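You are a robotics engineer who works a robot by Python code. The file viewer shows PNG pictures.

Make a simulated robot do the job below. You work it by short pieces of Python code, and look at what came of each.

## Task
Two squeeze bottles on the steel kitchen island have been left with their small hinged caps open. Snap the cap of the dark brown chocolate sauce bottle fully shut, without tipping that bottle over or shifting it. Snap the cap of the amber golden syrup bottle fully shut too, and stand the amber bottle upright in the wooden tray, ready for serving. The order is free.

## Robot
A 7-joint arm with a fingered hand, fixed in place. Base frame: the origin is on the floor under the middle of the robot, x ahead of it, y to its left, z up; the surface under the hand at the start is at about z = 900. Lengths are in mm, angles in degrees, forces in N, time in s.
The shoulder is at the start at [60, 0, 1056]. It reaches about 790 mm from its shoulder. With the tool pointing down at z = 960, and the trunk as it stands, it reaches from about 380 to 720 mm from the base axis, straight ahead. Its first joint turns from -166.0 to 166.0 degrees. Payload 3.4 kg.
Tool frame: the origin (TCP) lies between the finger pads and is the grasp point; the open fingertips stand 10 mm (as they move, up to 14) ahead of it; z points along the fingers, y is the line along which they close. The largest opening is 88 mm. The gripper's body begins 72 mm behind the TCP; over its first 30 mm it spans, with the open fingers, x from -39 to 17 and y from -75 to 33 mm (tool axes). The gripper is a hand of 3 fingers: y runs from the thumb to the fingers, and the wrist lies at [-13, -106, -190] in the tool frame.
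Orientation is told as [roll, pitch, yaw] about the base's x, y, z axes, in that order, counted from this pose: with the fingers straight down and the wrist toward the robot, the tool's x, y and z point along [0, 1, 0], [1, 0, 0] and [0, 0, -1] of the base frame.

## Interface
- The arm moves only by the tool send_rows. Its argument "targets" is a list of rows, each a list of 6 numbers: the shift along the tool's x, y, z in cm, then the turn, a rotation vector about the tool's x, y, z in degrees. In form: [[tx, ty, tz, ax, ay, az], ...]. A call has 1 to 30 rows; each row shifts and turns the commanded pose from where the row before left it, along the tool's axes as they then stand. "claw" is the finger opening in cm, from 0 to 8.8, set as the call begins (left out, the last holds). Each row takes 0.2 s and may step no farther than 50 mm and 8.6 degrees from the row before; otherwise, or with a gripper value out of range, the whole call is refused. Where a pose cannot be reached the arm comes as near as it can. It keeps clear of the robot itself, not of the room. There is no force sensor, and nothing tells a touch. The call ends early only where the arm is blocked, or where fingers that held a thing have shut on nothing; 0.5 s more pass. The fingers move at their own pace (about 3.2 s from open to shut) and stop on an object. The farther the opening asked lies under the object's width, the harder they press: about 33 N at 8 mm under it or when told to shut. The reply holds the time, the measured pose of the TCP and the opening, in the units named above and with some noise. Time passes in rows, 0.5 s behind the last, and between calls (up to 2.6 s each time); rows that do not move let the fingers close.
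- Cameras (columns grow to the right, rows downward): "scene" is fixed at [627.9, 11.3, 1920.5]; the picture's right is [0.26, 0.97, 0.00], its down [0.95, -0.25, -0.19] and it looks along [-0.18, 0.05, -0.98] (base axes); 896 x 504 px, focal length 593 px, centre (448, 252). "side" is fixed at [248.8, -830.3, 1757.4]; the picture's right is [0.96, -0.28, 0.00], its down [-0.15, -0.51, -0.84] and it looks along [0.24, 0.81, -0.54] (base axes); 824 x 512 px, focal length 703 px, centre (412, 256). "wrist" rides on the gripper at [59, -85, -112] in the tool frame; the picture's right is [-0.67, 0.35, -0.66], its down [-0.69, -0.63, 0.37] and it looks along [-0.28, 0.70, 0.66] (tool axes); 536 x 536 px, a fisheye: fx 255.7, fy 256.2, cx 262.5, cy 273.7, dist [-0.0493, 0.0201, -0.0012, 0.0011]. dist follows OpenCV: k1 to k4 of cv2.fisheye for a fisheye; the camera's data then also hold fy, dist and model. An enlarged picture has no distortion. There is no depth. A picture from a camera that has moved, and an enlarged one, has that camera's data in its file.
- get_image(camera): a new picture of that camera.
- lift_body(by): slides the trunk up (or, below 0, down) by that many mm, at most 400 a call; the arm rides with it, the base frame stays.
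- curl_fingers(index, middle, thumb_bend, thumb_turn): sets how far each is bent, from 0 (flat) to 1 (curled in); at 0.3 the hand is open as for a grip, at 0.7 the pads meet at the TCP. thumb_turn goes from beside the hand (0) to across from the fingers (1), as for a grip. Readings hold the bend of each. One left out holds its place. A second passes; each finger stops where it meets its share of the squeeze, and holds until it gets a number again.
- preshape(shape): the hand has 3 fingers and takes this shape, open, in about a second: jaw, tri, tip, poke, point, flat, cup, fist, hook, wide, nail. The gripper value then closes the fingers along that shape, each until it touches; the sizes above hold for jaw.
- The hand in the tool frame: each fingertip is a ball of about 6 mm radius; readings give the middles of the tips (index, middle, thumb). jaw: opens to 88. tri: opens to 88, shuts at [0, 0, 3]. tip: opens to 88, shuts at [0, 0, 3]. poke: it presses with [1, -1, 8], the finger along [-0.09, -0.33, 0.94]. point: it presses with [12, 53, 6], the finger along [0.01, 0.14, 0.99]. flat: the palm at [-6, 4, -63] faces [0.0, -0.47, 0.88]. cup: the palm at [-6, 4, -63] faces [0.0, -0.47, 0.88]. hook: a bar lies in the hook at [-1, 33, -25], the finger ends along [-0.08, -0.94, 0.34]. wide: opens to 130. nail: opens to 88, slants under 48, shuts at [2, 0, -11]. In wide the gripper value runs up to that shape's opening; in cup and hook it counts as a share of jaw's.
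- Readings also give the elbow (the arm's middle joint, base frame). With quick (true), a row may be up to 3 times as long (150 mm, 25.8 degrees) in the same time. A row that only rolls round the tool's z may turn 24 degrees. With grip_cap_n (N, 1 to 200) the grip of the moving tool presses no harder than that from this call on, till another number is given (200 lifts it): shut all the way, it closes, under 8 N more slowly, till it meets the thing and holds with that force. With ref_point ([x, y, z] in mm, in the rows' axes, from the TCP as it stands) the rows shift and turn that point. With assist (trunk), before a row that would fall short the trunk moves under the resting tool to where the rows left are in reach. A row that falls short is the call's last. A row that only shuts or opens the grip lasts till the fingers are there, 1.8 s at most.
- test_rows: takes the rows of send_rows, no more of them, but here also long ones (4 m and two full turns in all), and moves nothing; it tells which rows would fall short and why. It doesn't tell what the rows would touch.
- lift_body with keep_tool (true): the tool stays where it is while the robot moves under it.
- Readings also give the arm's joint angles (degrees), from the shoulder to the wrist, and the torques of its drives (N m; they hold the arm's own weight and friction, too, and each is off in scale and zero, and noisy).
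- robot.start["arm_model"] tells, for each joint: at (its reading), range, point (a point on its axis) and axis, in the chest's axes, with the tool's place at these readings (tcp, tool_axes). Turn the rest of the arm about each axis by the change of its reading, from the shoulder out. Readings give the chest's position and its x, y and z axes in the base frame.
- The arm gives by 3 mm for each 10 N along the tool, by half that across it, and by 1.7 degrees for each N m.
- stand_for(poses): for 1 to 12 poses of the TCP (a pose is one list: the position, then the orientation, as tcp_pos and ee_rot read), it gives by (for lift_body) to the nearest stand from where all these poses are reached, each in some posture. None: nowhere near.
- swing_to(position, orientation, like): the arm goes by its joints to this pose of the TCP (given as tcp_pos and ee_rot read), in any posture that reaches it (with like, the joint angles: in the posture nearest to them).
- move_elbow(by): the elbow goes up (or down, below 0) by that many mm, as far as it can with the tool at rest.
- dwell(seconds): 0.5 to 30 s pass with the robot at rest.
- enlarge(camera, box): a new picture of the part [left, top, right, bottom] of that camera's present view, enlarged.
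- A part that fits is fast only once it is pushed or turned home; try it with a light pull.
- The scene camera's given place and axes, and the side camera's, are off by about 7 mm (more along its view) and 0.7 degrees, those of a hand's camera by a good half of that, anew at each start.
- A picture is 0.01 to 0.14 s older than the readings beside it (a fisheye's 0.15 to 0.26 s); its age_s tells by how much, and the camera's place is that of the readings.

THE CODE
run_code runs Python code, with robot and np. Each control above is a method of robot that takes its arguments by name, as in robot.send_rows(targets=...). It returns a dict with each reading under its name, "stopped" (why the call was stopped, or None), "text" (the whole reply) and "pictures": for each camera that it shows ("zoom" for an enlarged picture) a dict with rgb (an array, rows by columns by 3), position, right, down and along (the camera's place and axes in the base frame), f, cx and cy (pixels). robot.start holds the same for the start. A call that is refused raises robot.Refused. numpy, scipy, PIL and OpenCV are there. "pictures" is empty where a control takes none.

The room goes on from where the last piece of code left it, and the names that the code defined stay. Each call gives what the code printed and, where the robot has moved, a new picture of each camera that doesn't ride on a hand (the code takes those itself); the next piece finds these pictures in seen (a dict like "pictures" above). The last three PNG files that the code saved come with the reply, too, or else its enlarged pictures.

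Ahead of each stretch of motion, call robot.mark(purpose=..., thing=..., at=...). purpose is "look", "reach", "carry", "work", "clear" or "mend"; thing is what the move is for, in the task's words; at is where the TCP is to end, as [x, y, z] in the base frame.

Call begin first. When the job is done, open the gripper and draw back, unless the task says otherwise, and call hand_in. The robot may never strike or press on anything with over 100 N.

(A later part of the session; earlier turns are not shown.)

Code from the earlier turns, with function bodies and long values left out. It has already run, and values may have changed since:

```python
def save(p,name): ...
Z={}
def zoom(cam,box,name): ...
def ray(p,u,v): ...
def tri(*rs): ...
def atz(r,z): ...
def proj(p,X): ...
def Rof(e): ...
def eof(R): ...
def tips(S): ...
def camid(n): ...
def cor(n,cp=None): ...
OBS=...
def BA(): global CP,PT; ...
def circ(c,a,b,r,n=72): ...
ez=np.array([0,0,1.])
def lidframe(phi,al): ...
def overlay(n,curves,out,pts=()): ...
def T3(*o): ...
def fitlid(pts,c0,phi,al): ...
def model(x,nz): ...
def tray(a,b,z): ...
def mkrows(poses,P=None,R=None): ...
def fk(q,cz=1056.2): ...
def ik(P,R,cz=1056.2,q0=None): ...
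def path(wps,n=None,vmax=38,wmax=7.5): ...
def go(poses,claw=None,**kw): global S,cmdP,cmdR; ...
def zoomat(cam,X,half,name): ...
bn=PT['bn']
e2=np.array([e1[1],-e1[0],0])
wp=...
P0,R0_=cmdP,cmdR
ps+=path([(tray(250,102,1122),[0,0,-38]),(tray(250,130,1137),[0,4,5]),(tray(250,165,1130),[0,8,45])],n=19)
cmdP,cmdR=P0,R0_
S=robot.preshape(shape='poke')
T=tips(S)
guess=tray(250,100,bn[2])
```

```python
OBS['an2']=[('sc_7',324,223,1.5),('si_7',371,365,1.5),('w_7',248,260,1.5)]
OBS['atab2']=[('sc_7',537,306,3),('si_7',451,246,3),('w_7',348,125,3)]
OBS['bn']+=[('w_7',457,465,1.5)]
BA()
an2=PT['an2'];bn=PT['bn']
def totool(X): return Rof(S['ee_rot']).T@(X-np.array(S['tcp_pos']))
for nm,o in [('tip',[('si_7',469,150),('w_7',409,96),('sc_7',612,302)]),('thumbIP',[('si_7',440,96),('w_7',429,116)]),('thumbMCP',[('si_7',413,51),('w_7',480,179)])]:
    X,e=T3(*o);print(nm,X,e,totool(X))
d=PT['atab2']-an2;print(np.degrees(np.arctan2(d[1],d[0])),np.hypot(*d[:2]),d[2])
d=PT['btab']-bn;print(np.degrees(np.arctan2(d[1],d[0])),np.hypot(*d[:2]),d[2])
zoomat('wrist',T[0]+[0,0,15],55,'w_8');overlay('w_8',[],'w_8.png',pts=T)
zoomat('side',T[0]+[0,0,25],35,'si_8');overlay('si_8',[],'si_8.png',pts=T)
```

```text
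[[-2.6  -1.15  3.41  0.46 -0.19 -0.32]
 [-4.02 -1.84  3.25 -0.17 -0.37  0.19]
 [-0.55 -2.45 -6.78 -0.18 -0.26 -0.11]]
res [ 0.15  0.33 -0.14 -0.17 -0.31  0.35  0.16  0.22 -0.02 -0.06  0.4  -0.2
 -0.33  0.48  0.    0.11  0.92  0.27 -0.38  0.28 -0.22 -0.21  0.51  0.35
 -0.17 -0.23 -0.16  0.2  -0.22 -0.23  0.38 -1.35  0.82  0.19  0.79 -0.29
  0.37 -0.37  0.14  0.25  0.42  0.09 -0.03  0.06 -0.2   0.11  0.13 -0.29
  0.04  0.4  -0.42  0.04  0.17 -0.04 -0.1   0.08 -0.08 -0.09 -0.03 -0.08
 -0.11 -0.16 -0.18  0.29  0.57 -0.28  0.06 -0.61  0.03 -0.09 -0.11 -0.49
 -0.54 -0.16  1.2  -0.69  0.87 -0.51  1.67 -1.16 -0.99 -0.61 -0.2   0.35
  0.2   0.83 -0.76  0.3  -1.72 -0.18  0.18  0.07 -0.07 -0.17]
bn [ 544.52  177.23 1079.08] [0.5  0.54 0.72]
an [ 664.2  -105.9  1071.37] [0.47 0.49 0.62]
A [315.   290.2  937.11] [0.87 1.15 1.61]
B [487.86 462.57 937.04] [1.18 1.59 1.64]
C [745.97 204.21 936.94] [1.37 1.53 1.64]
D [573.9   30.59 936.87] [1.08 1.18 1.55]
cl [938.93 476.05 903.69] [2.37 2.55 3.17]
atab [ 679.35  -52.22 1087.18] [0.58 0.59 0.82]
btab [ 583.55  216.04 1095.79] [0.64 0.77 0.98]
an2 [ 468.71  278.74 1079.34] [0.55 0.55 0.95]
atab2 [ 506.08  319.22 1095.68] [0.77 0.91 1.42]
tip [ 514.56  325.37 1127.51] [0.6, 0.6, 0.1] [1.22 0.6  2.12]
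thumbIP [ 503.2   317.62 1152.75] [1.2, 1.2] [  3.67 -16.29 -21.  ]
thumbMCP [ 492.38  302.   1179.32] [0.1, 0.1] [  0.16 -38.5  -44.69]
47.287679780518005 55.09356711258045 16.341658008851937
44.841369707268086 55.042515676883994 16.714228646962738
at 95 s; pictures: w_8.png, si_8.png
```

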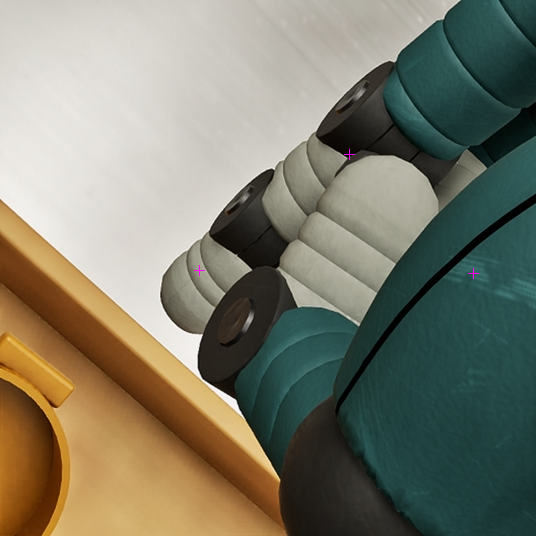

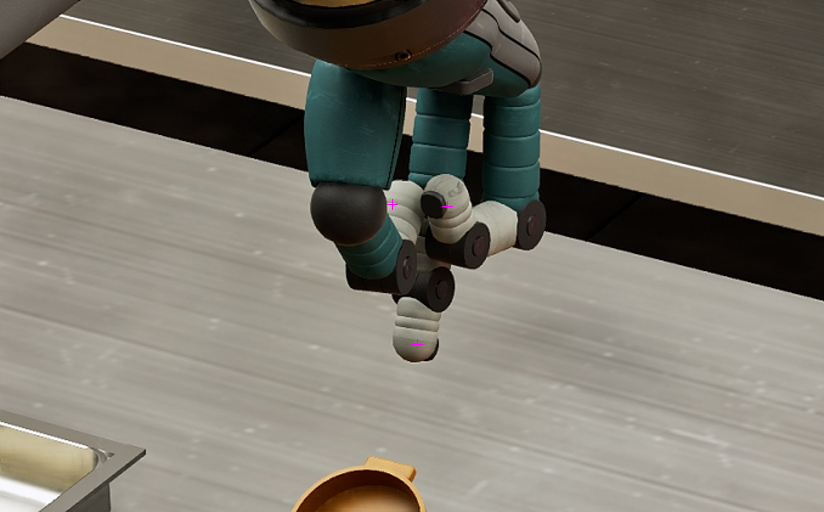

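```python
for nm,o in [('tip',[('si_8',415,340),('w_8',202,292)]),('DIP',[('si_8',424,283),('w_8',253,222)]),('thIP',[('si_8',381,262),('w_8',266,345)])]:
    X,e=T3(*o);print(nm,e,totool(X))
TIP=np.array([1.3,0.9,2.3]);HG=np.array([19.15,-3.6])
def lidpoly(al,Rl=19):
    a=np.radians(al);d=np.array([-np.cos(a),np.sin(a)]);n=np.array([np.sin(a),np.cos(a)])
    pts=[(x,5.3) for x in np.linspace(2,19.15+Rl,100)]+[(42,2),(42,-0.5)]
    return np.array([HG+x*d+y*n for x,y in pts]),pts
def rel(y,z,pit):
    t=np.radians(pit);y-=TIP[1];z-=TIP[2];return np.array([y*np.cos(t)-z*np.sin(t),-y*np.sin(t)-z*np.cos(t)])
def sim(b,pit,Rl=19):
    top=b+rel(13,-12,pit)
    for al in np.arange(151,-5,-0.5):
        Pp,pts=lidpoly(al,Rl);v=top-b;t=np.clip((Pp-b)@v/(v@v),0,1);dd=Pp-(b+t[:,None]*v);ds=np.linalg.norm(dd,axis=1)
        a=np.radians(al)
        if ds.min()>=6.1 and (b-HG)@[np.sin(a),np.cos(a)]>0:
            i=ds.argmin();return al,round(ds.min()-6.1,1),np.array(pts[i]),dd[i]/ds[i],round(t[i]*np.linalg.norm(v),1),round(np.linalg.norm(Pp-(b+rel(-16,-21,pit)),axis=1).min()-8.5,1)
def ball(al,dd,nn=11.4):
    a=np.radians(al);return HG+dd*np.array([-np.cos(a),np.sin(a)])+nn*np.array([np.sin(a),np.cos(a)])
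dof=lambda al: np.interp(al,[0,30,90,125,160],[28,29,33,35,35])
pof=lambda al: np.interp(al,[10,115],[-14,8])
for al in range(165,-1,-15):
    b=ball(al,dof(al));print(al,b,pof(al).round(1),sim(b,pof(al)))
for b in [(66,20),(66,10),(64,2),(60,-2)]: print(b,sim(np.array(b,float),8))
```

```text
tip [0.4, 0.4] [ 0.85 -0.12  1.94]
DIP [1.8, 1.8] [  3.73   6.44 -10.06]
thIP [1.5, 1.5] [  2.88 -16.97 -23.23]
165 [55.91 -5.55] 8.0 (np.float64(151.0), np.float64(6.2), array([38.15,  5.3 ]), array([-0.67,  0.75]), np.float64(9.9), np.float64(5.0))
150 [55.16  4.03] 8.0 (np.float64(148.5), np.float64(0.2), array([38.15,  5.3 ]), array([-0.67,  0.75]), np.float64(4.7), np.float64(8.3))
135 [51.96 13.09] 8.0 (np.float64(135.0), np.float64(0.0), array([34.86,  5.3 ]), array([-0.72,  0.69]), np.float64(0.0), np.float64(7.2))
120 [46.38 20.76] 8.0 (np.float64(120.0), np.float64(0.0), array([34.86,  5.3 ]), array([-0.85,  0.52]), np.float64(0.0), np.float64(6.3))
105 [38.92 26.15] 5.9 (np.float64(105.0), np.float64(0.0), array([33.77,  5.3 ]), array([-0.97,  0.24]), np.float64(0.0), np.float64(6.3))
90 [30.55 29.4 ] 2.8 (np.float64(90.0), np.float64(0.0), array([33.04,  5.3 ]), array([-1.  ,  0.01]), np.float64(0.0), np.float64(7.1))
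75 [21.88 30.26] -0.4 (np.float64(75.0), np.float64(0.0), array([31.94,  5.3 ]), array([-0.96, -0.27]), np.float64(0.0), np.float64(8.3))
60 [13.52 28.95] -3.5 (np.float64(60.0), np.float64(0.0), array([30.85,  5.3 ]), array([-0.85, -0.52]), np.float64(0.0), np.float64(9.5))
45 [ 6.   25.67] -6.7 (np.float64(45.0), np.float64(0.0), array([30.12,  5.3 ]), array([-0.72, -0.69]), np.float64(0.0), np.float64(11.3))
30 [-0.26 20.77] -9.8 (np.float64(30.0), np.float64(0.0), array([29.02,  5.3 ]), array([-0.5 , -0.86]), np.float64(0.0), np.float64(13.7))
15 [-5.43 14.79] -13.0 (np.float64(15.0), np.float64(0.0), array([28.66,  5.3 ]), array([-0.28, -0.96]), np.float64(0.0), np.float64(16.3))
0 [-8.85  7.8 ] -14.0 (np.float64(0.0), np.float64(0.0), array([27.93,  5.3 ]), array([ 0.01, -1.  ]), np.float64(0.0), np.float64(18.8))
(66, 20) (np.float64(151.0), np.float64(4.3), array([42,  2]), array([-0.88, -0.48]), np.float64(0.0), np.float64(19.9))
(66, 10) (np.float64(151.0), np.float64(4.3), array([42,  2]), array([-0.88,  0.48]), np.float64(0.0), np.float64(10.0))
(64, 2) (np.float64(151.0), np.float64(6.1), array([38.15,  5.3 ]), array([-0.73,  0.68]), np.float64(0.0), np.float64(2.9))
(60, -2) (np.float64(151.0), np.float64(6.3), array([38.15,  5.3 ]), array([-0.67,  0.75]), np.float64(4.5), np.float64(2.6))
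at 95 s; pictures: none, as the robot has not moved
```

```python
def bpose(nz,phi,b,pit,side=0.):
    u,h,_,_=lidframe(phi,0);R=Rof([0,pit,45])
    return (nz+b[0]*u+b[1]*ez+side*h-R@TIP,R)
phiA=47.0;phiB=44.8
appr=[(66,44),(67,36),(67,26),(66.5,16),(64.5,9),(61.5,5.5),(58.5,4.5),(56,5.5)]
ps=[bpose(an2,phiA,b,8) for b in appr]+[bpose(an2,phiA,ball(al,dof(al)),pof(al)) for al in (143,137,130,123,116)]
robot.mark(purpose='work',thing='cap of the amber golden syrup bottle',at=bpose(an2,phiA,ball(0,28),-14)[0].tolist())
go(ps)
def tipnow(): return np.array(S['tcp_pos'])+Rof(S['ee_rot'])@TIP
def look(nz,phi,k,al=None):
    u,h,_,_=lidframe(phi,0);t=tipnow();print('ball u,h,z',np.array([(t-nz)@u,(t-nz)@h,(t-nz)[2]]))
    cs=[]
    if al is not None:
        _,_,d,n=lidframe(phi,al);H=nz+HG[0]*u+HG[1]*ez
        cs=[circ(H+19.15*d-1.9*n,h,d,19,36),circ(H+19.15*d+5.3*n,h,d,19,36)]
    for cam,n,hf in [('side',f'si_{k}',32),('wrist',f'w_{k}',65),('scene',f'sc_{k}',35)]:
        zoomat(cam,nz+10*u+[0,0,8],hf,n);overlay(n,cs,n+'.png',pts=[t,nz])
look(an2,phiA,9,116)
```

```text
13 rows; cmd [ 499.58  309.97 1104.14] [ 0.  8. 45.] stopped None
t: 98.4
tcp_pos: [501.2, 308.4, 1102.2]
ee_rot: [-0.1, 8.1, 45.0]
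opening: 0.0
shape: poke
bend: [0.71, 0.93, 1.0, 1.0]
fingertips: [[2.2, 0.7, 3.3], [-7.0, -3.4, -39.1], [5.7, -3.0, -33.5]]
joint angles: [-20.8, 28.8, 17.5, 61.7, -3.6, 62.0, -9.9]
joint torques: [0.52, -10.21, 0.47, -4.39, 0.16, -0.31, -0.1]
elbow: [200.1, 62.4, 1270.5]
joints allow a turn about the tool's z of: [70.0, -40.0]
trunk travel left (down, up): [-529.0, 61.0]
chest position: [1.1, 0.4, 1055.3]
chest axes: [[1.0, 0.0, 0.0002], [0.0, 1.0, -0.001], [-0.0002, 0.001, 1.0]]
ball u,h,z [44.46 -2.26 20.46]
at 102 s; pictures: scene, side, si_9.png, w_9.png, sc_9.png
```

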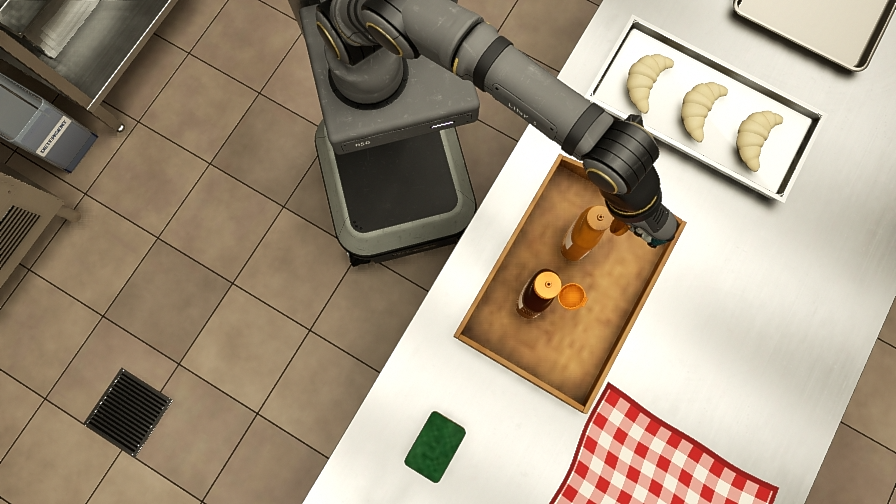

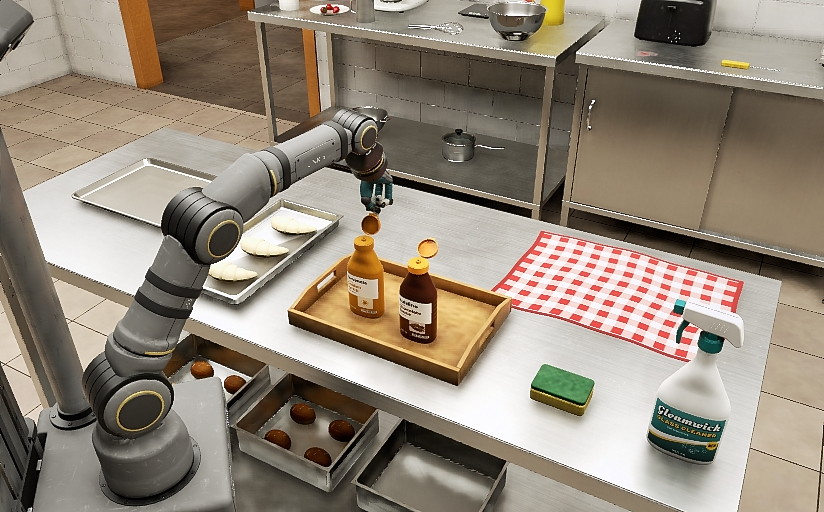

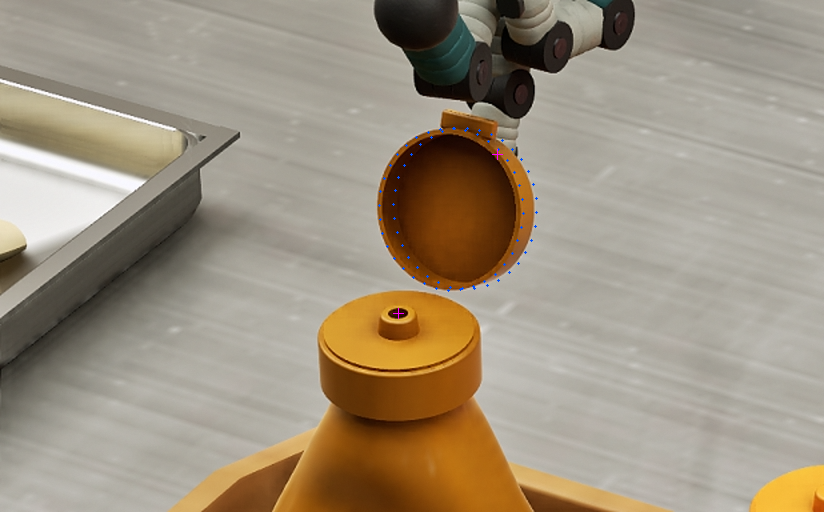

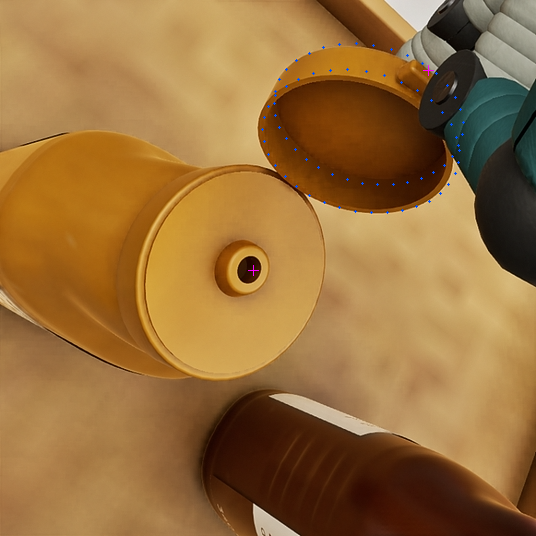

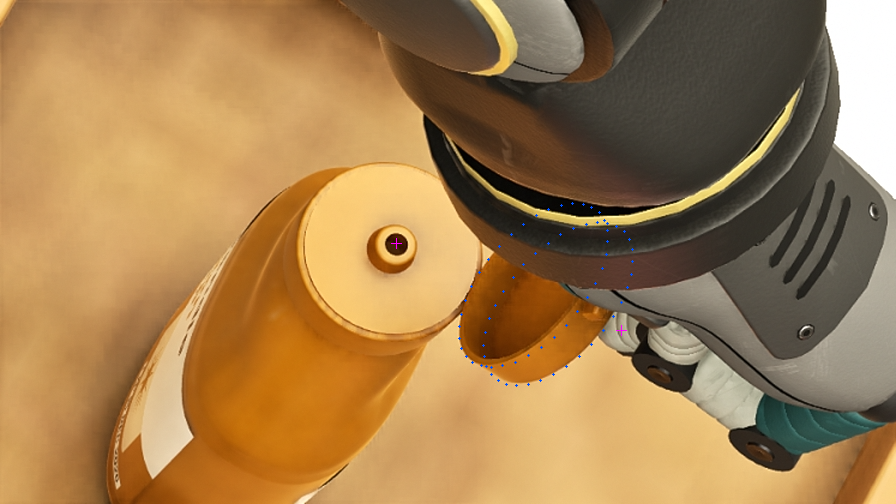

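```python
ps=[bpose(an2,phiA,ball(al,dof(al)),pof(al),1.0) for al in (109,100,90,80,70,60,50,40,31,23,16,11)]
go(ps)
look(an2,phiA,10,11)
```

```text
12 rows; cmd [ 463.44  272.73 1094.36] [  0.   -13.79  45.  ] stopped None
t: 107.7
tcp_pos: [464.9, 271.7, 1093.6]
ee_rot: [-0.2, -13.6, 45.1]
opening: 0.0
shape: poke
bend: [0.71, 0.93, 1.0, 1.0]
fingertips: [[2.2, 0.7, 3.3], [-7.0, -3.4, -39.1], [5.7, -3.0, -33.5]]
joint angles: [-5.2, 1.5, 22.1, 106.4, 31.0, 26.5, -40.3]
joint torques: [0.37, -5.93, -0.31, -4.6, 0.32, -0.48, -0.1]
elbow: [96.3, 15.3, 1315.3]
joints allow a turn about the tool's z of: [0.0, -110.0]
trunk travel left (down, up): [-529.0, 61.0]
chest position: [0.8, 0.3, 1055.3]
chest axes: [[1.0, 0.0, 0.0004], [0.0, 1.0, -0.0008], [-0.0004, 0.0008, 1.0]]
ball u,h,z [-6.29 -0.77 12.24]
at 111 s; pictures: scene, side, si_10.png, w_10.png, sc_10.png
```

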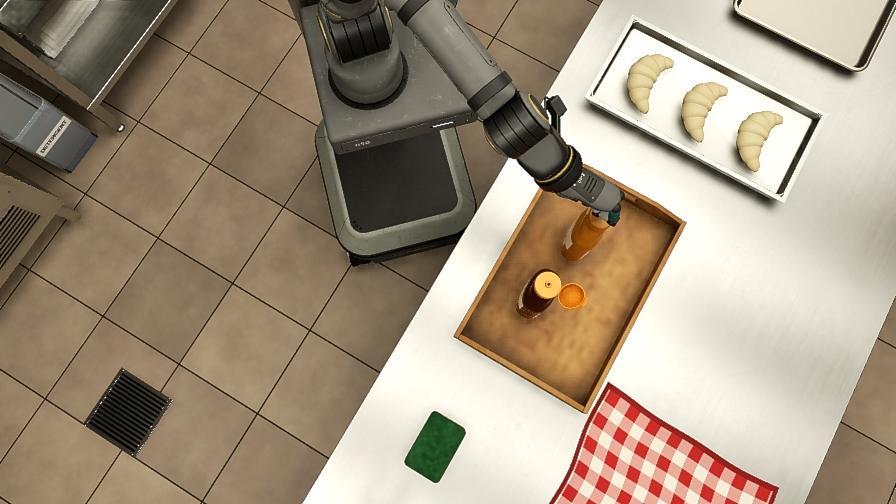

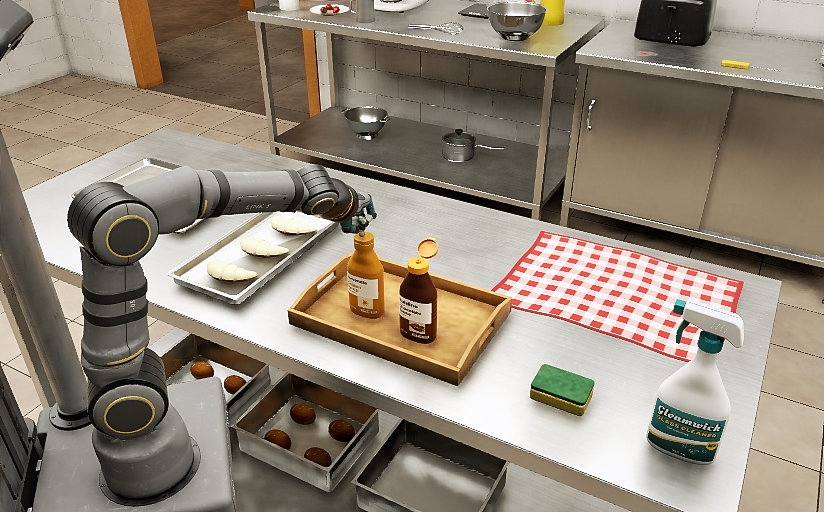

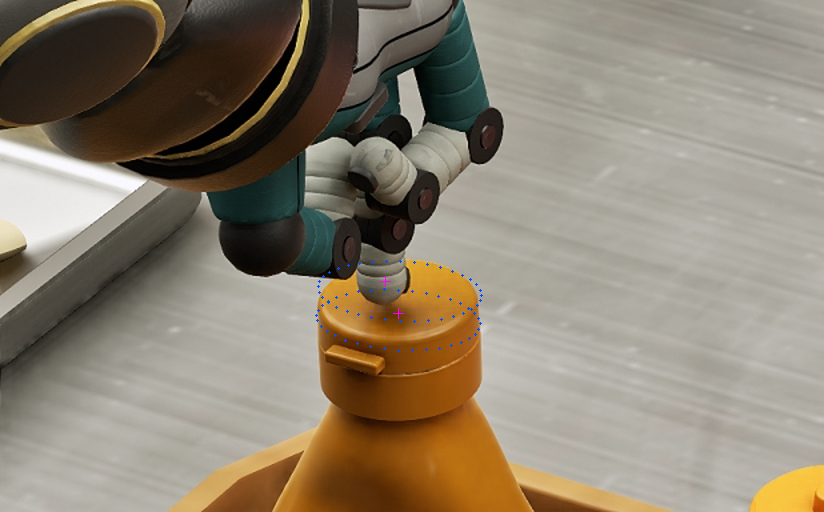

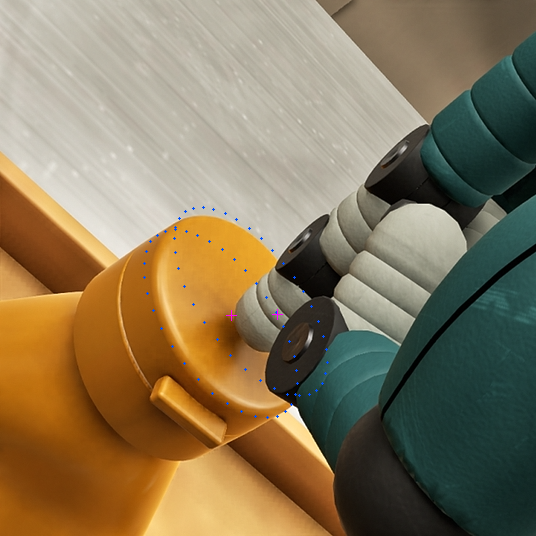

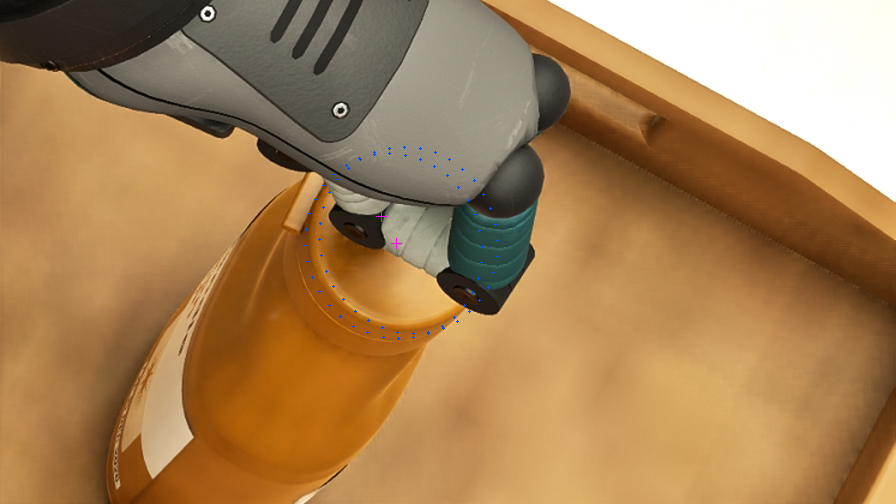

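```python
def seam(nz,phi,k):
    u,h,_,_=lidframe(phi,0)
    zoomat('side',nz+[0,0,-2],14,f'si_{k}');save(Z[f'si_{k}'],f'si_{k}.png')
    zoomat('wrist',nz-6*u+5*h+[0,0,-3],38,f'w_{k}');save(Z[f'w_{k}'],f'w_{k}.png')
seam(an2,phiA,11)
```

```text
at 116 s; pictures: si_11.png, w_11.png
```

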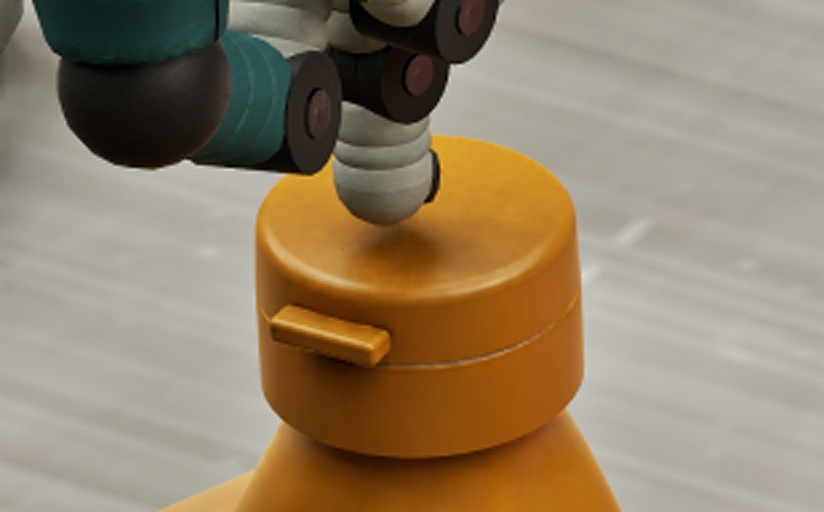

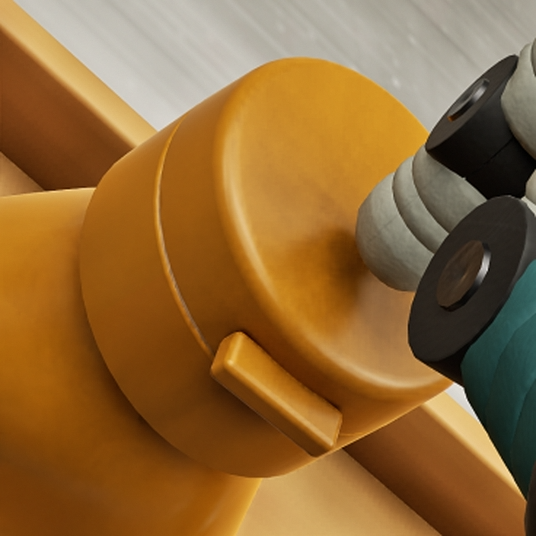

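```python
ps=[bpose(an2,phiA,(-6.6,z),-13.8,1.0) for z in (10.5,8.5,6.5,5,4.5)]
go(ps)
u,h,_,_=lidframe(phiA,0);t=tipnow();print(np.array([(t-an2)@u,(t-an2)@h,(t-an2)[2]]))
seam(an2,phiA,12)
```

```text
5 rows; cmd [ 463.39  272.67 1085.85] [  0.  -13.8  45. ] stopped None
t: 120.2
tcp_pos: [462.7, 271.8, 1090.6]
ee_rot: [-0.2, -13.9, 45.1]
opening: 0.0
shape: poke
bend: [0.71, 0.93, 1.0, 1.0]
fingertips: [[2.2, 0.7, 3.3], [-7.0, -3.4, -39.1], [5.7, -3.0, -33.5]]
joint angles: [-5.1, 1.5, 22.2, 107.2, 32.3, 25.5, -41.7]
joint torques: [0.19, -1.58, -0.22, -0.5, -0.34, 0.55, -0.19]
elbow: [95.1, 16.3, 1315.5]
joints allow a turn about the tool's z of: [0.0, -120.0]
trunk travel left (down, up): [-529.0, 61.0]
chest position: [-0.7, 0.8, 1055.6]
chest axes: [[1.0, 0.0, 0.0012], [0.0, 1.0, -0.0004], [-0.0012, 0.0004, 1.0]]
[-7.7   0.9   9.24]
at 123 s; pictures: scene, side, si_12.png, w_12.png
```

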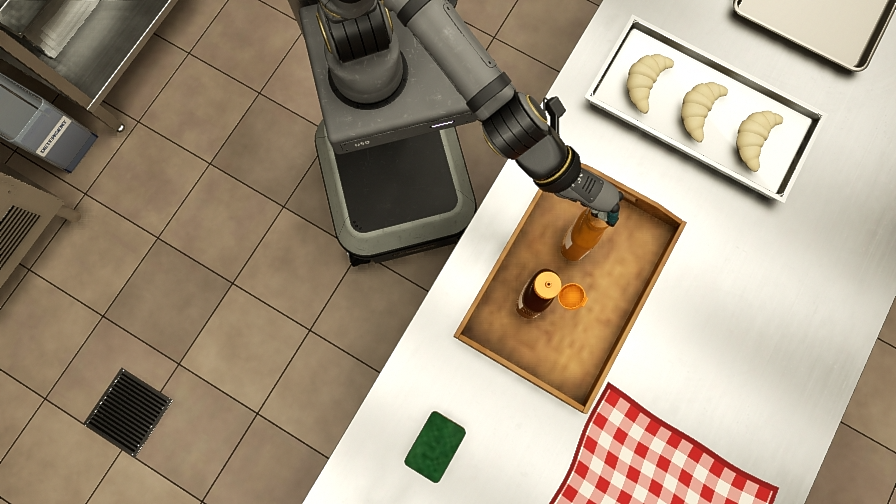

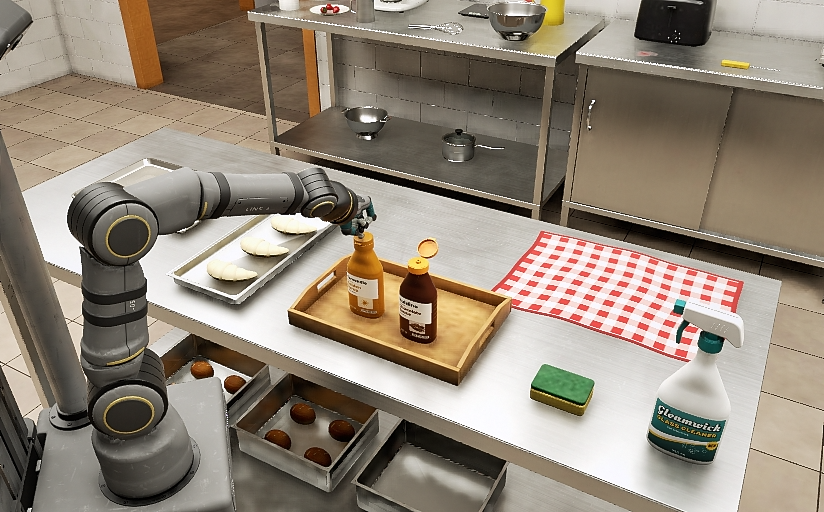

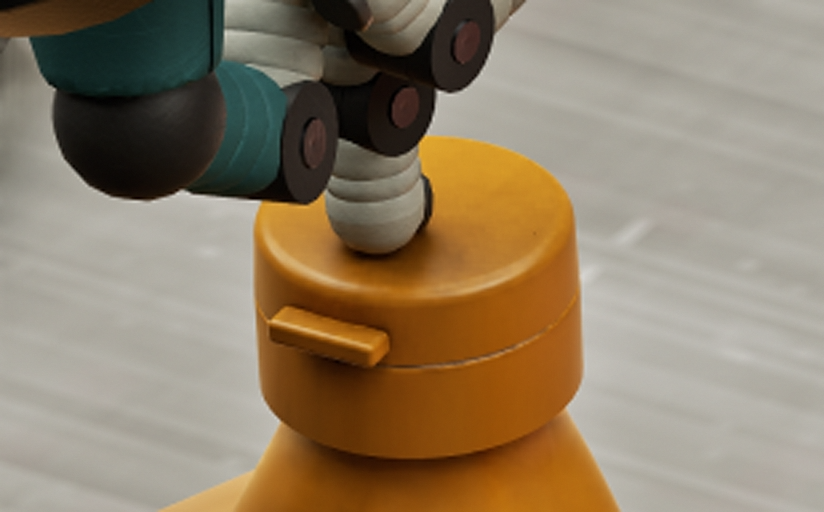

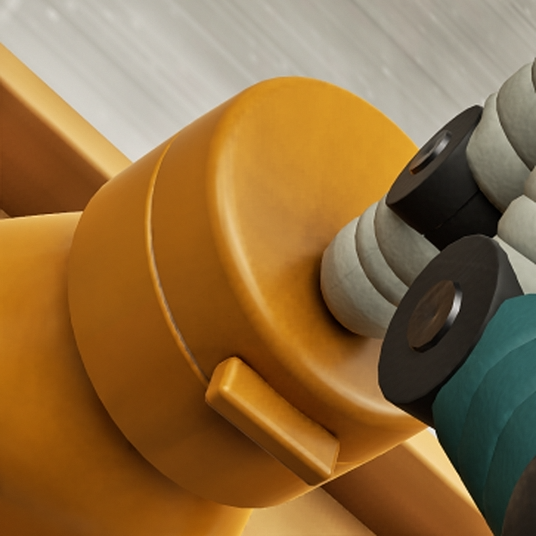

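```python
go([bpose(an2,phiA,b,-13.8,0.7) for b in [(-6.2,2.7),(-5.8,1.0)]])
t=tipnow();print(np.array([(t-an2)@u,(t-an2)@h,(t-an2)[2]]))
seam(an2,phiA,13)
```

```text
2 rows; cmd [ 464.15  273.05 1082.35] [  0.  -13.8  45. ] stopped None
t: 126.9
tcp_pos: [463.0, 272.3, 1090.2]
ee_rot: [-0.2, -14.2, 45.0]
opening: 0.0
shape: poke
bend: [0.68, 0.93, 1.0, 1.0]
fingertips: [[0.8, 3.0, 2.9], [-7.0, -3.4, -39.1], [5.7, -3.0, -33.5]]
joint angles: [-5.1, 1.7, 22.2, 107.3, 32.6, 25.1, -42.0]
joint torques: [0.27, -0.02, -0.46, 0.67, -0.54, 0.84, -0.24]
elbow: [99.6, 19.7, 1317.7]
joints allow a turn about the tool's z of: [0.0, -120.0]
trunk travel left (down, up): [-529.0, 61.0]
chest position: [-1.2, 0.4, 1055.6]
chest axes: [[1.0, 0.0, 0.0017], [0.0, 1.0, -0.0001], [-0.0017, 0.0001, 1.0]]
[-7.12  1.02  8.85]
at 129 s; pictures: scene, side, si_13.png, w_13.png
```

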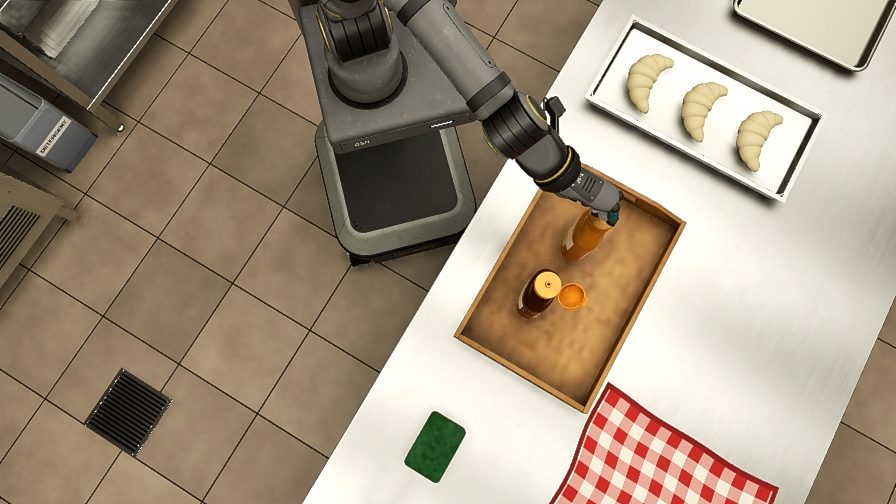

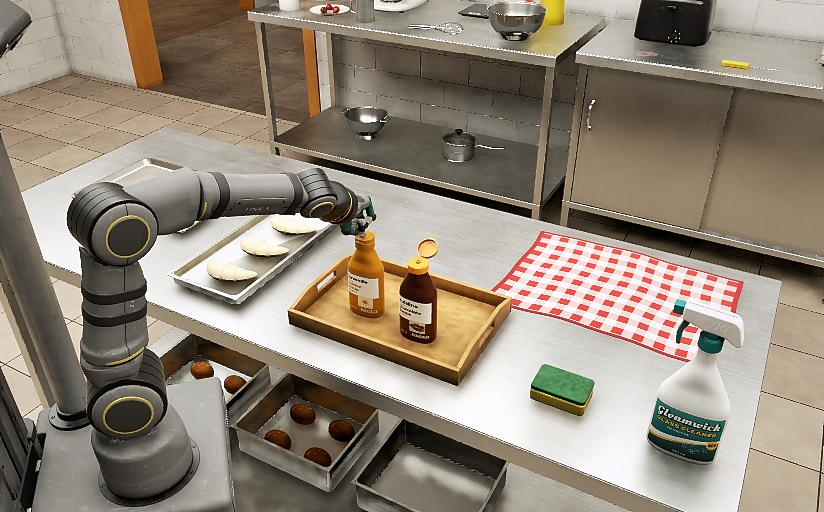

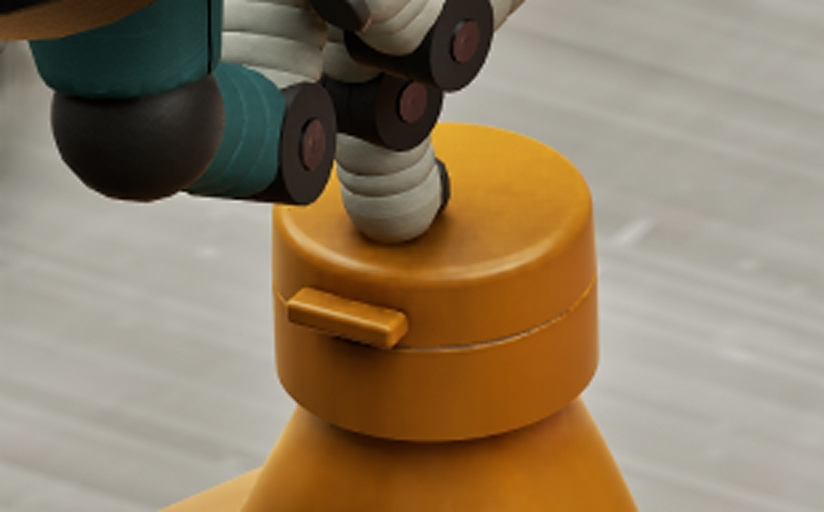

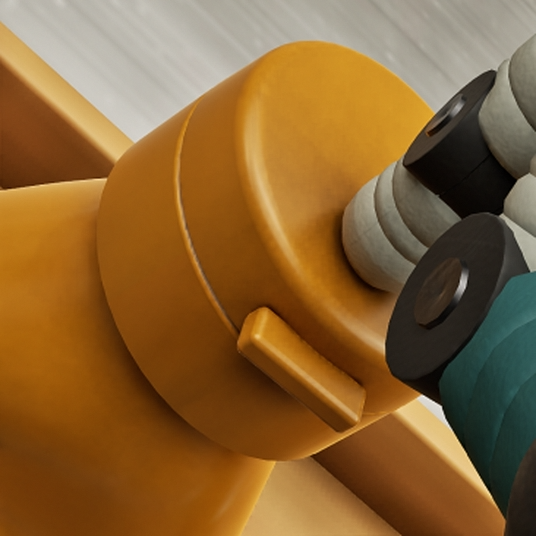

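```python
ps=[bpose(an2,phiA,b,-13.8,0.7) for b in [(-6.3,3),(-6.8,5),(-7,7),(-7,9),(-7,12),(-6.5,18),(-5,27)]]
robot.mark(purpose='clear',thing='cap of the amber golden syrup bottle',at=ps[-1][0].tolist())
go(ps)
Pb,_=bpose(bn,phiB,(66,42),8,0.8)
robot.mark(purpose='reach',thing='cap of the dark brown chocolate sauce bottle',at=bpose(bn,phiB,(58.5,4.5),8)[0].tolist())
mid=0.5*(cmdP+Pb);mid[2]=1130
ps=path([(mid,[0,-3,45]),(Pb,[0,8,45])],n=10)
print(robot.test_rows(targets=mkrows(ps+[bpose(bn,phiB,b,8) for b in appr[1:]]))['text'].split('\n')[0])
go(ps)
look(bn,phiB,14,151)
```

```text
7 rows; cmd [ 464.7   273.64 1108.35] [  0.  -13.8  45. ] stopped None
t: 132.2
tcp_pos: [465.7, 272.6, 1107.3]
ee_rot: [-0.1, -13.5, 45.1]
opening: 0.0
shape: poke
bend: [0.71, 0.93, 1.0, 1.0]
fingertips: [[1.8, -1.9, 1.9], [-7.0, -3.4, -39.1], [5.7, -3.0, -33.5]]
joint angles: [-5.3, 1.3, 21.9, 103.9, 28.5, 28.9, -37.4]
joint torques: [0.29, -5.73, -0.11, -4.74, 0.29, -0.49, -0.1]
elbow: [97.3, 15.4, 1318.1]
joints allow a turn about the tool's z of: [0.0, -110.0]
trunk travel left (down, up): [-529.0, 61.0]
chest position: [-0.9, 0.7, 1055.8]
chest axes: [[1.0, 0.0, 0.0004], [0.0, 1.0, -0.0008], [-0.0004, 0.0008, 1.0]]
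every row is in reach
10 rows; cmd [ 591.3   222.98 1123.48] [ 0.  8. 45.] stopped None
t: 135.8
tcp_pos: [590.7, 221.3, 1120.8]
ee_rot: [0.0, 7.9, 44.9]
opening: 0.0
shape: poke
bend: [0.71, 0.93, 1.0, 1.0]
fingertips: [[1.7, -1.9, 2.3], [-7.0, -3.4, -39.1], [5.7, -3.0, -33.5]]
joint angles: [-15.1, 51.4, 13.0, 20.1, 1.1, 82.2, -23.8]
joint torques: [0.17, -12.36, 0.31, -3.85, 0.21, -0.41, -0.09]
elbow: [271.7, 67.4, 1190.5]
joints allow a turn about the tool's z of: [50.0, 0.0]
trunk travel left (down, up): [-529.0, 61.0]
chest position: [0.6, 1.2, 1055.7]
chest axes: [[1.0, 0.0, -0.0001], [0.0, 1.0, -0.0009], [0.0001, 0.0009, 1.0]]
ball u,h,z [64.4   0.03 39.32]
at 139 s; pictures: scene, side, si_14.png, w_14.png, sc_14.png
```

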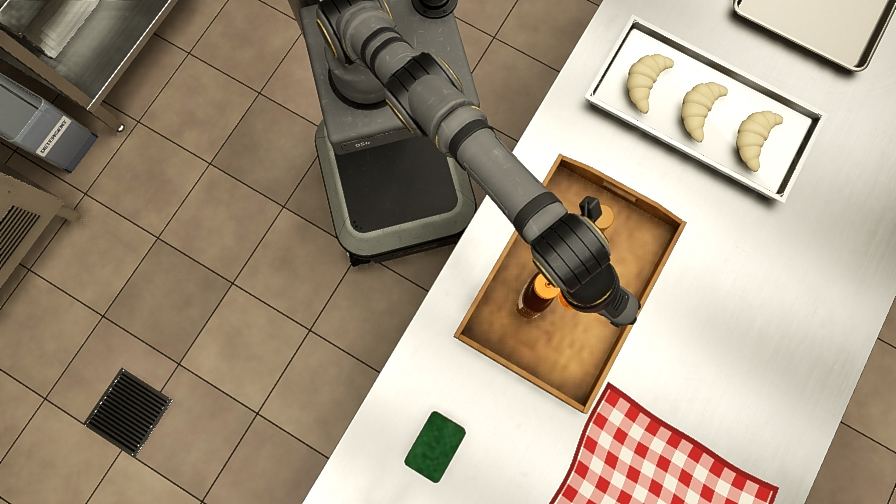

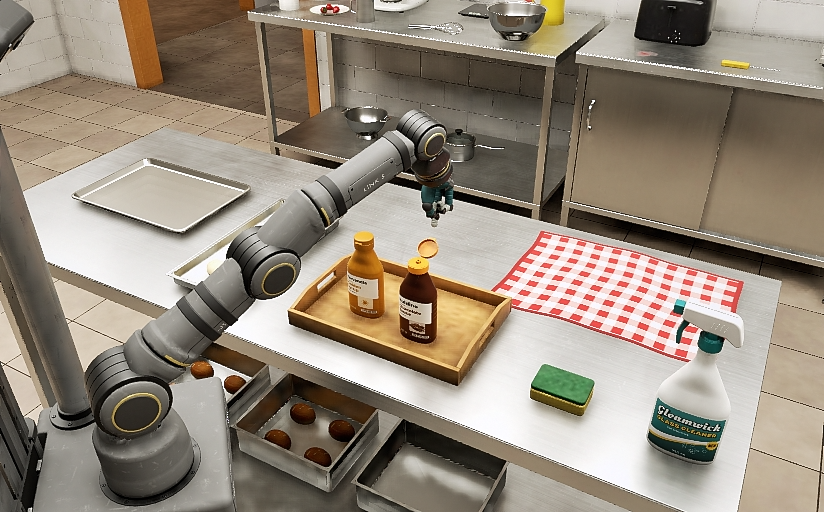

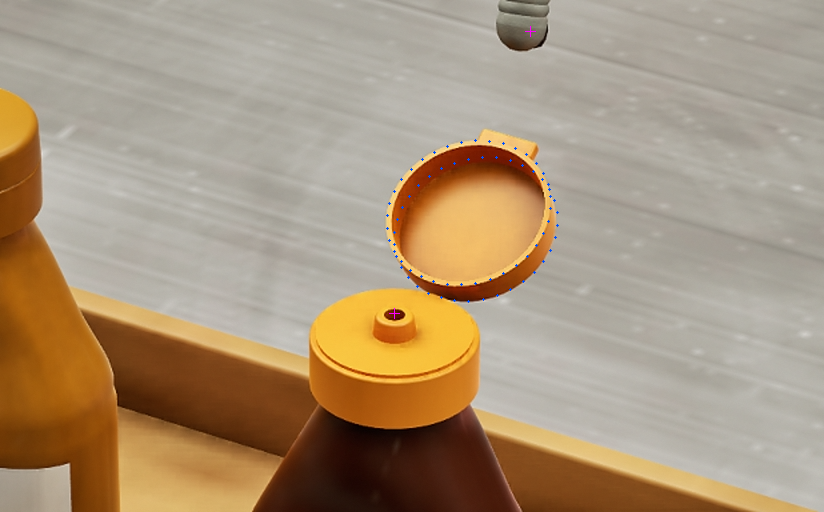

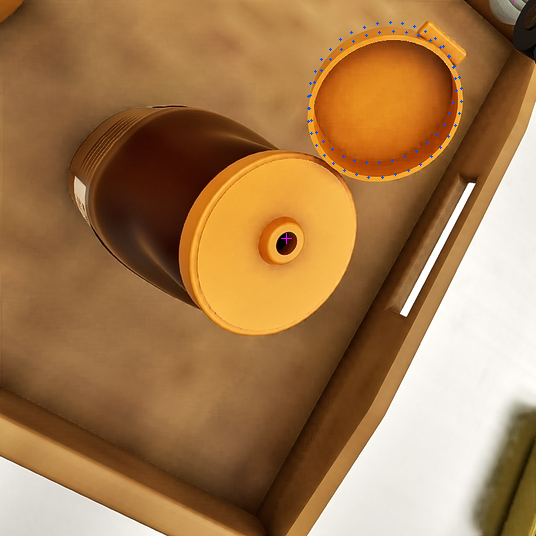

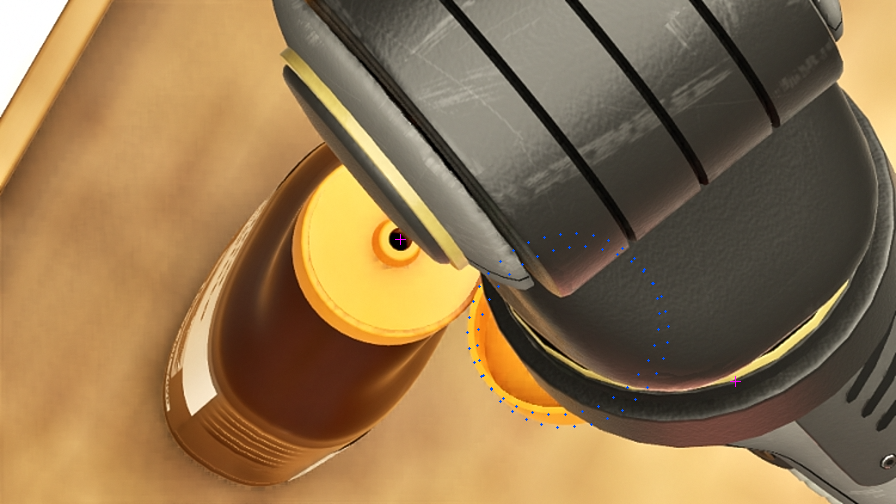

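```python
t=tipnow()
zoomat('wrist',t+[0,0,-5],50,'w_15');overlay('w_15',[],'w_15.png',pts=[t,PT['btab']]);print(proj(cor('w_15'),np.array([t,PT['btab']])))
zoomat('side',t+[0,0,0],28,'si_15');overlay('si_15',[],'si_15.png',pts=[t,PT['btab']]);print(proj(cor('si_15'),np.array([t,PT['btab']])))
zoomat('side',an2+[0,0,-2],14,'si_16');save(Z['si_16'],'si_16.png')
```

```text
[[297.17 249.7 ]
 [169.56 326.08]]
[[414.72 265.  ]
 [391.71 384.29]]
at 144 s; pictures: w_15.png, si_15.png, si_16.png
```

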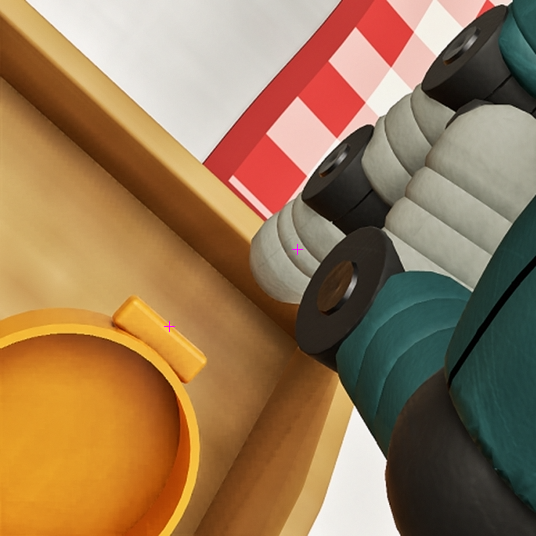

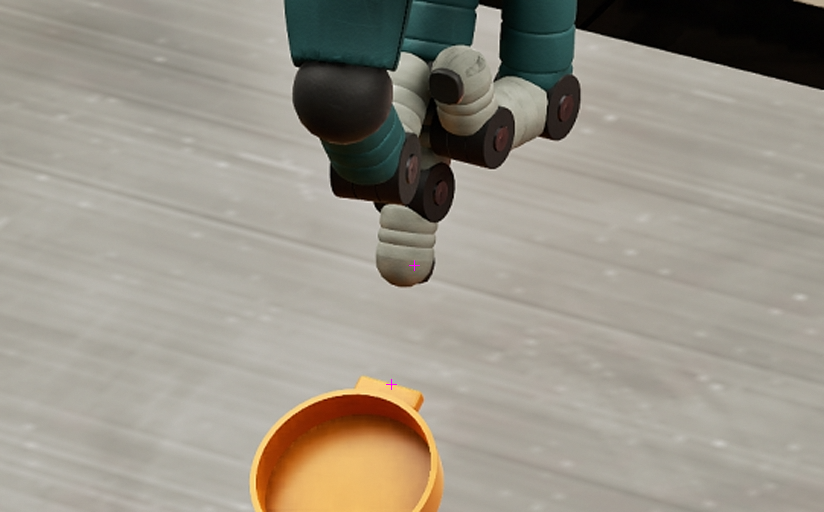

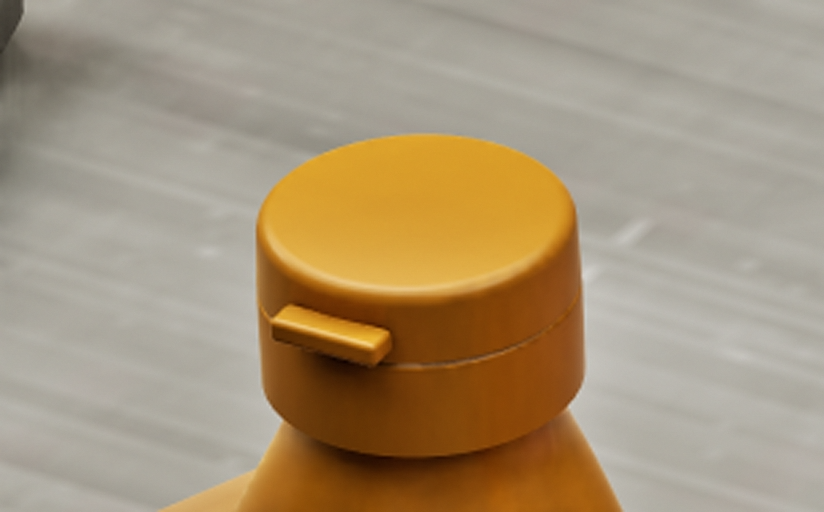

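```python
X,e=T3(('w_15',293,261),('si_15',405,259));print(totool(X),e)
TIP=np.array([1.8,-0.9,1.8])
apprB=[(66.5,35),(68,26),(67.5,16),(65.5,9.5),(62.5,6)]
ps=[bpose(bn,phiB,b,8,1.0) for b in apprB]
msg=robot.test_rows(targets=mkrows(ps))['text'].split('\n')[0];print(msg);assert msg.startswith('every')
go(ps)
u,h,_,_=lidframe(phiB,0);t=tipnow();b=np.array([(t-bn)@u,(t-bn)@h,(t-bn)[2]]);print(b)
assert abs(b[0]-62.5)<3 and abs(b[1])<3.5 and abs(b[2]-6)<2.5
robot.mark(purpose='work',thing='cap of the dark brown chocolate sauce bottle',at=bpose(bn,phiB,(-6.5,9),-14)[0].tolist())
go([bpose(bn,phiB,b,8,1.0) for b in [(59,5),(56.2,6)]]+[bpose(bn,phiB,ball(al,dof(al))+[0,0.5],pof(al),1.0) for al in (143,137,130,123,116)])
look(bn,phiB,17,116)
```

```text
[ 2.12 -2.25  0.2 ] [0.1, 0.1]
every row is in reach
5 rows; cmd [ 590.24  221.51 1086.73] [ 0.  8. 45.] stopped None
t: 149.2
tcp_pos: [589.7, 221.1, 1085.2]
ee_rot: [0.0, 7.9, 44.9]
opening: 0.0
shape: poke
bend: [0.71, 0.93, 1.0, 1.0]
fingertips: [[1.7, -1.9, 2.3], [-7.0, -3.4, -39.1], [5.7, -3.0, -33.5]]
joint angles: [-12.0, 43.4, 13.8, 41.2, 2.5, 69.4, -25.2]
joint torques: [0.45, -11.86, 0.52, -4.28, 0.23, -0.4, -0.14]
elbow: [258.6, 49.4, 1220.2]
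joints allow a turn about the tool's z of: [70.0, -10.0]
trunk travel left (down, up): [-529.0, 61.0]
chest position: [0.6, 1.2, 1055.7]
chest axes: [[1.0, 0.0, -0.0001], [0.0, 1.0, -0.0008], [0.0001, 0.0008, 1.0]]
[61.83  1.09  4.47]
7 rows; cmd [ 577.48  208.84 1103.63] [ 0.  8. 45.] stopped None
t: 151.3
tcp_pos: [578.8, 208.8, 1102.8]
ee_rot: [-0.1, 7.9, 44.8]
opening: 0.0
shape: poke
bend: [0.71, 0.93, 1.0, 1.0]
fingertips: [[1.7, -1.9, 2.3], [-7.0, -3.4, -39.1], [5.7, -3.0, -33.5]]
joint angles: [-10.0, 38.1, 14.3, 46.9, 3.5, 69.3, -26.0]
joint torques: [0.57, -11.31, 0.68, -4.32, 0.28, -0.28, -0.12]
elbow: [243.5, 40.5, 1239.8]
joints allow a turn about the tool's z of: [80.0, -10.0]
trunk travel left (down, up): [-529.0, 61.0]
chest position: [0.4, 1.1, 1055.7]
chest axes: [[1.0, 0.0, 0.0001], [0.0, 1.0, -0.0008], [-0.0001, 0.0008, 1.0]]
ball u,h,z [45.43  0.05 22.06]
at 154 s; pictures: scene, side, si_17.png, w_17.png, sc_17.png
```

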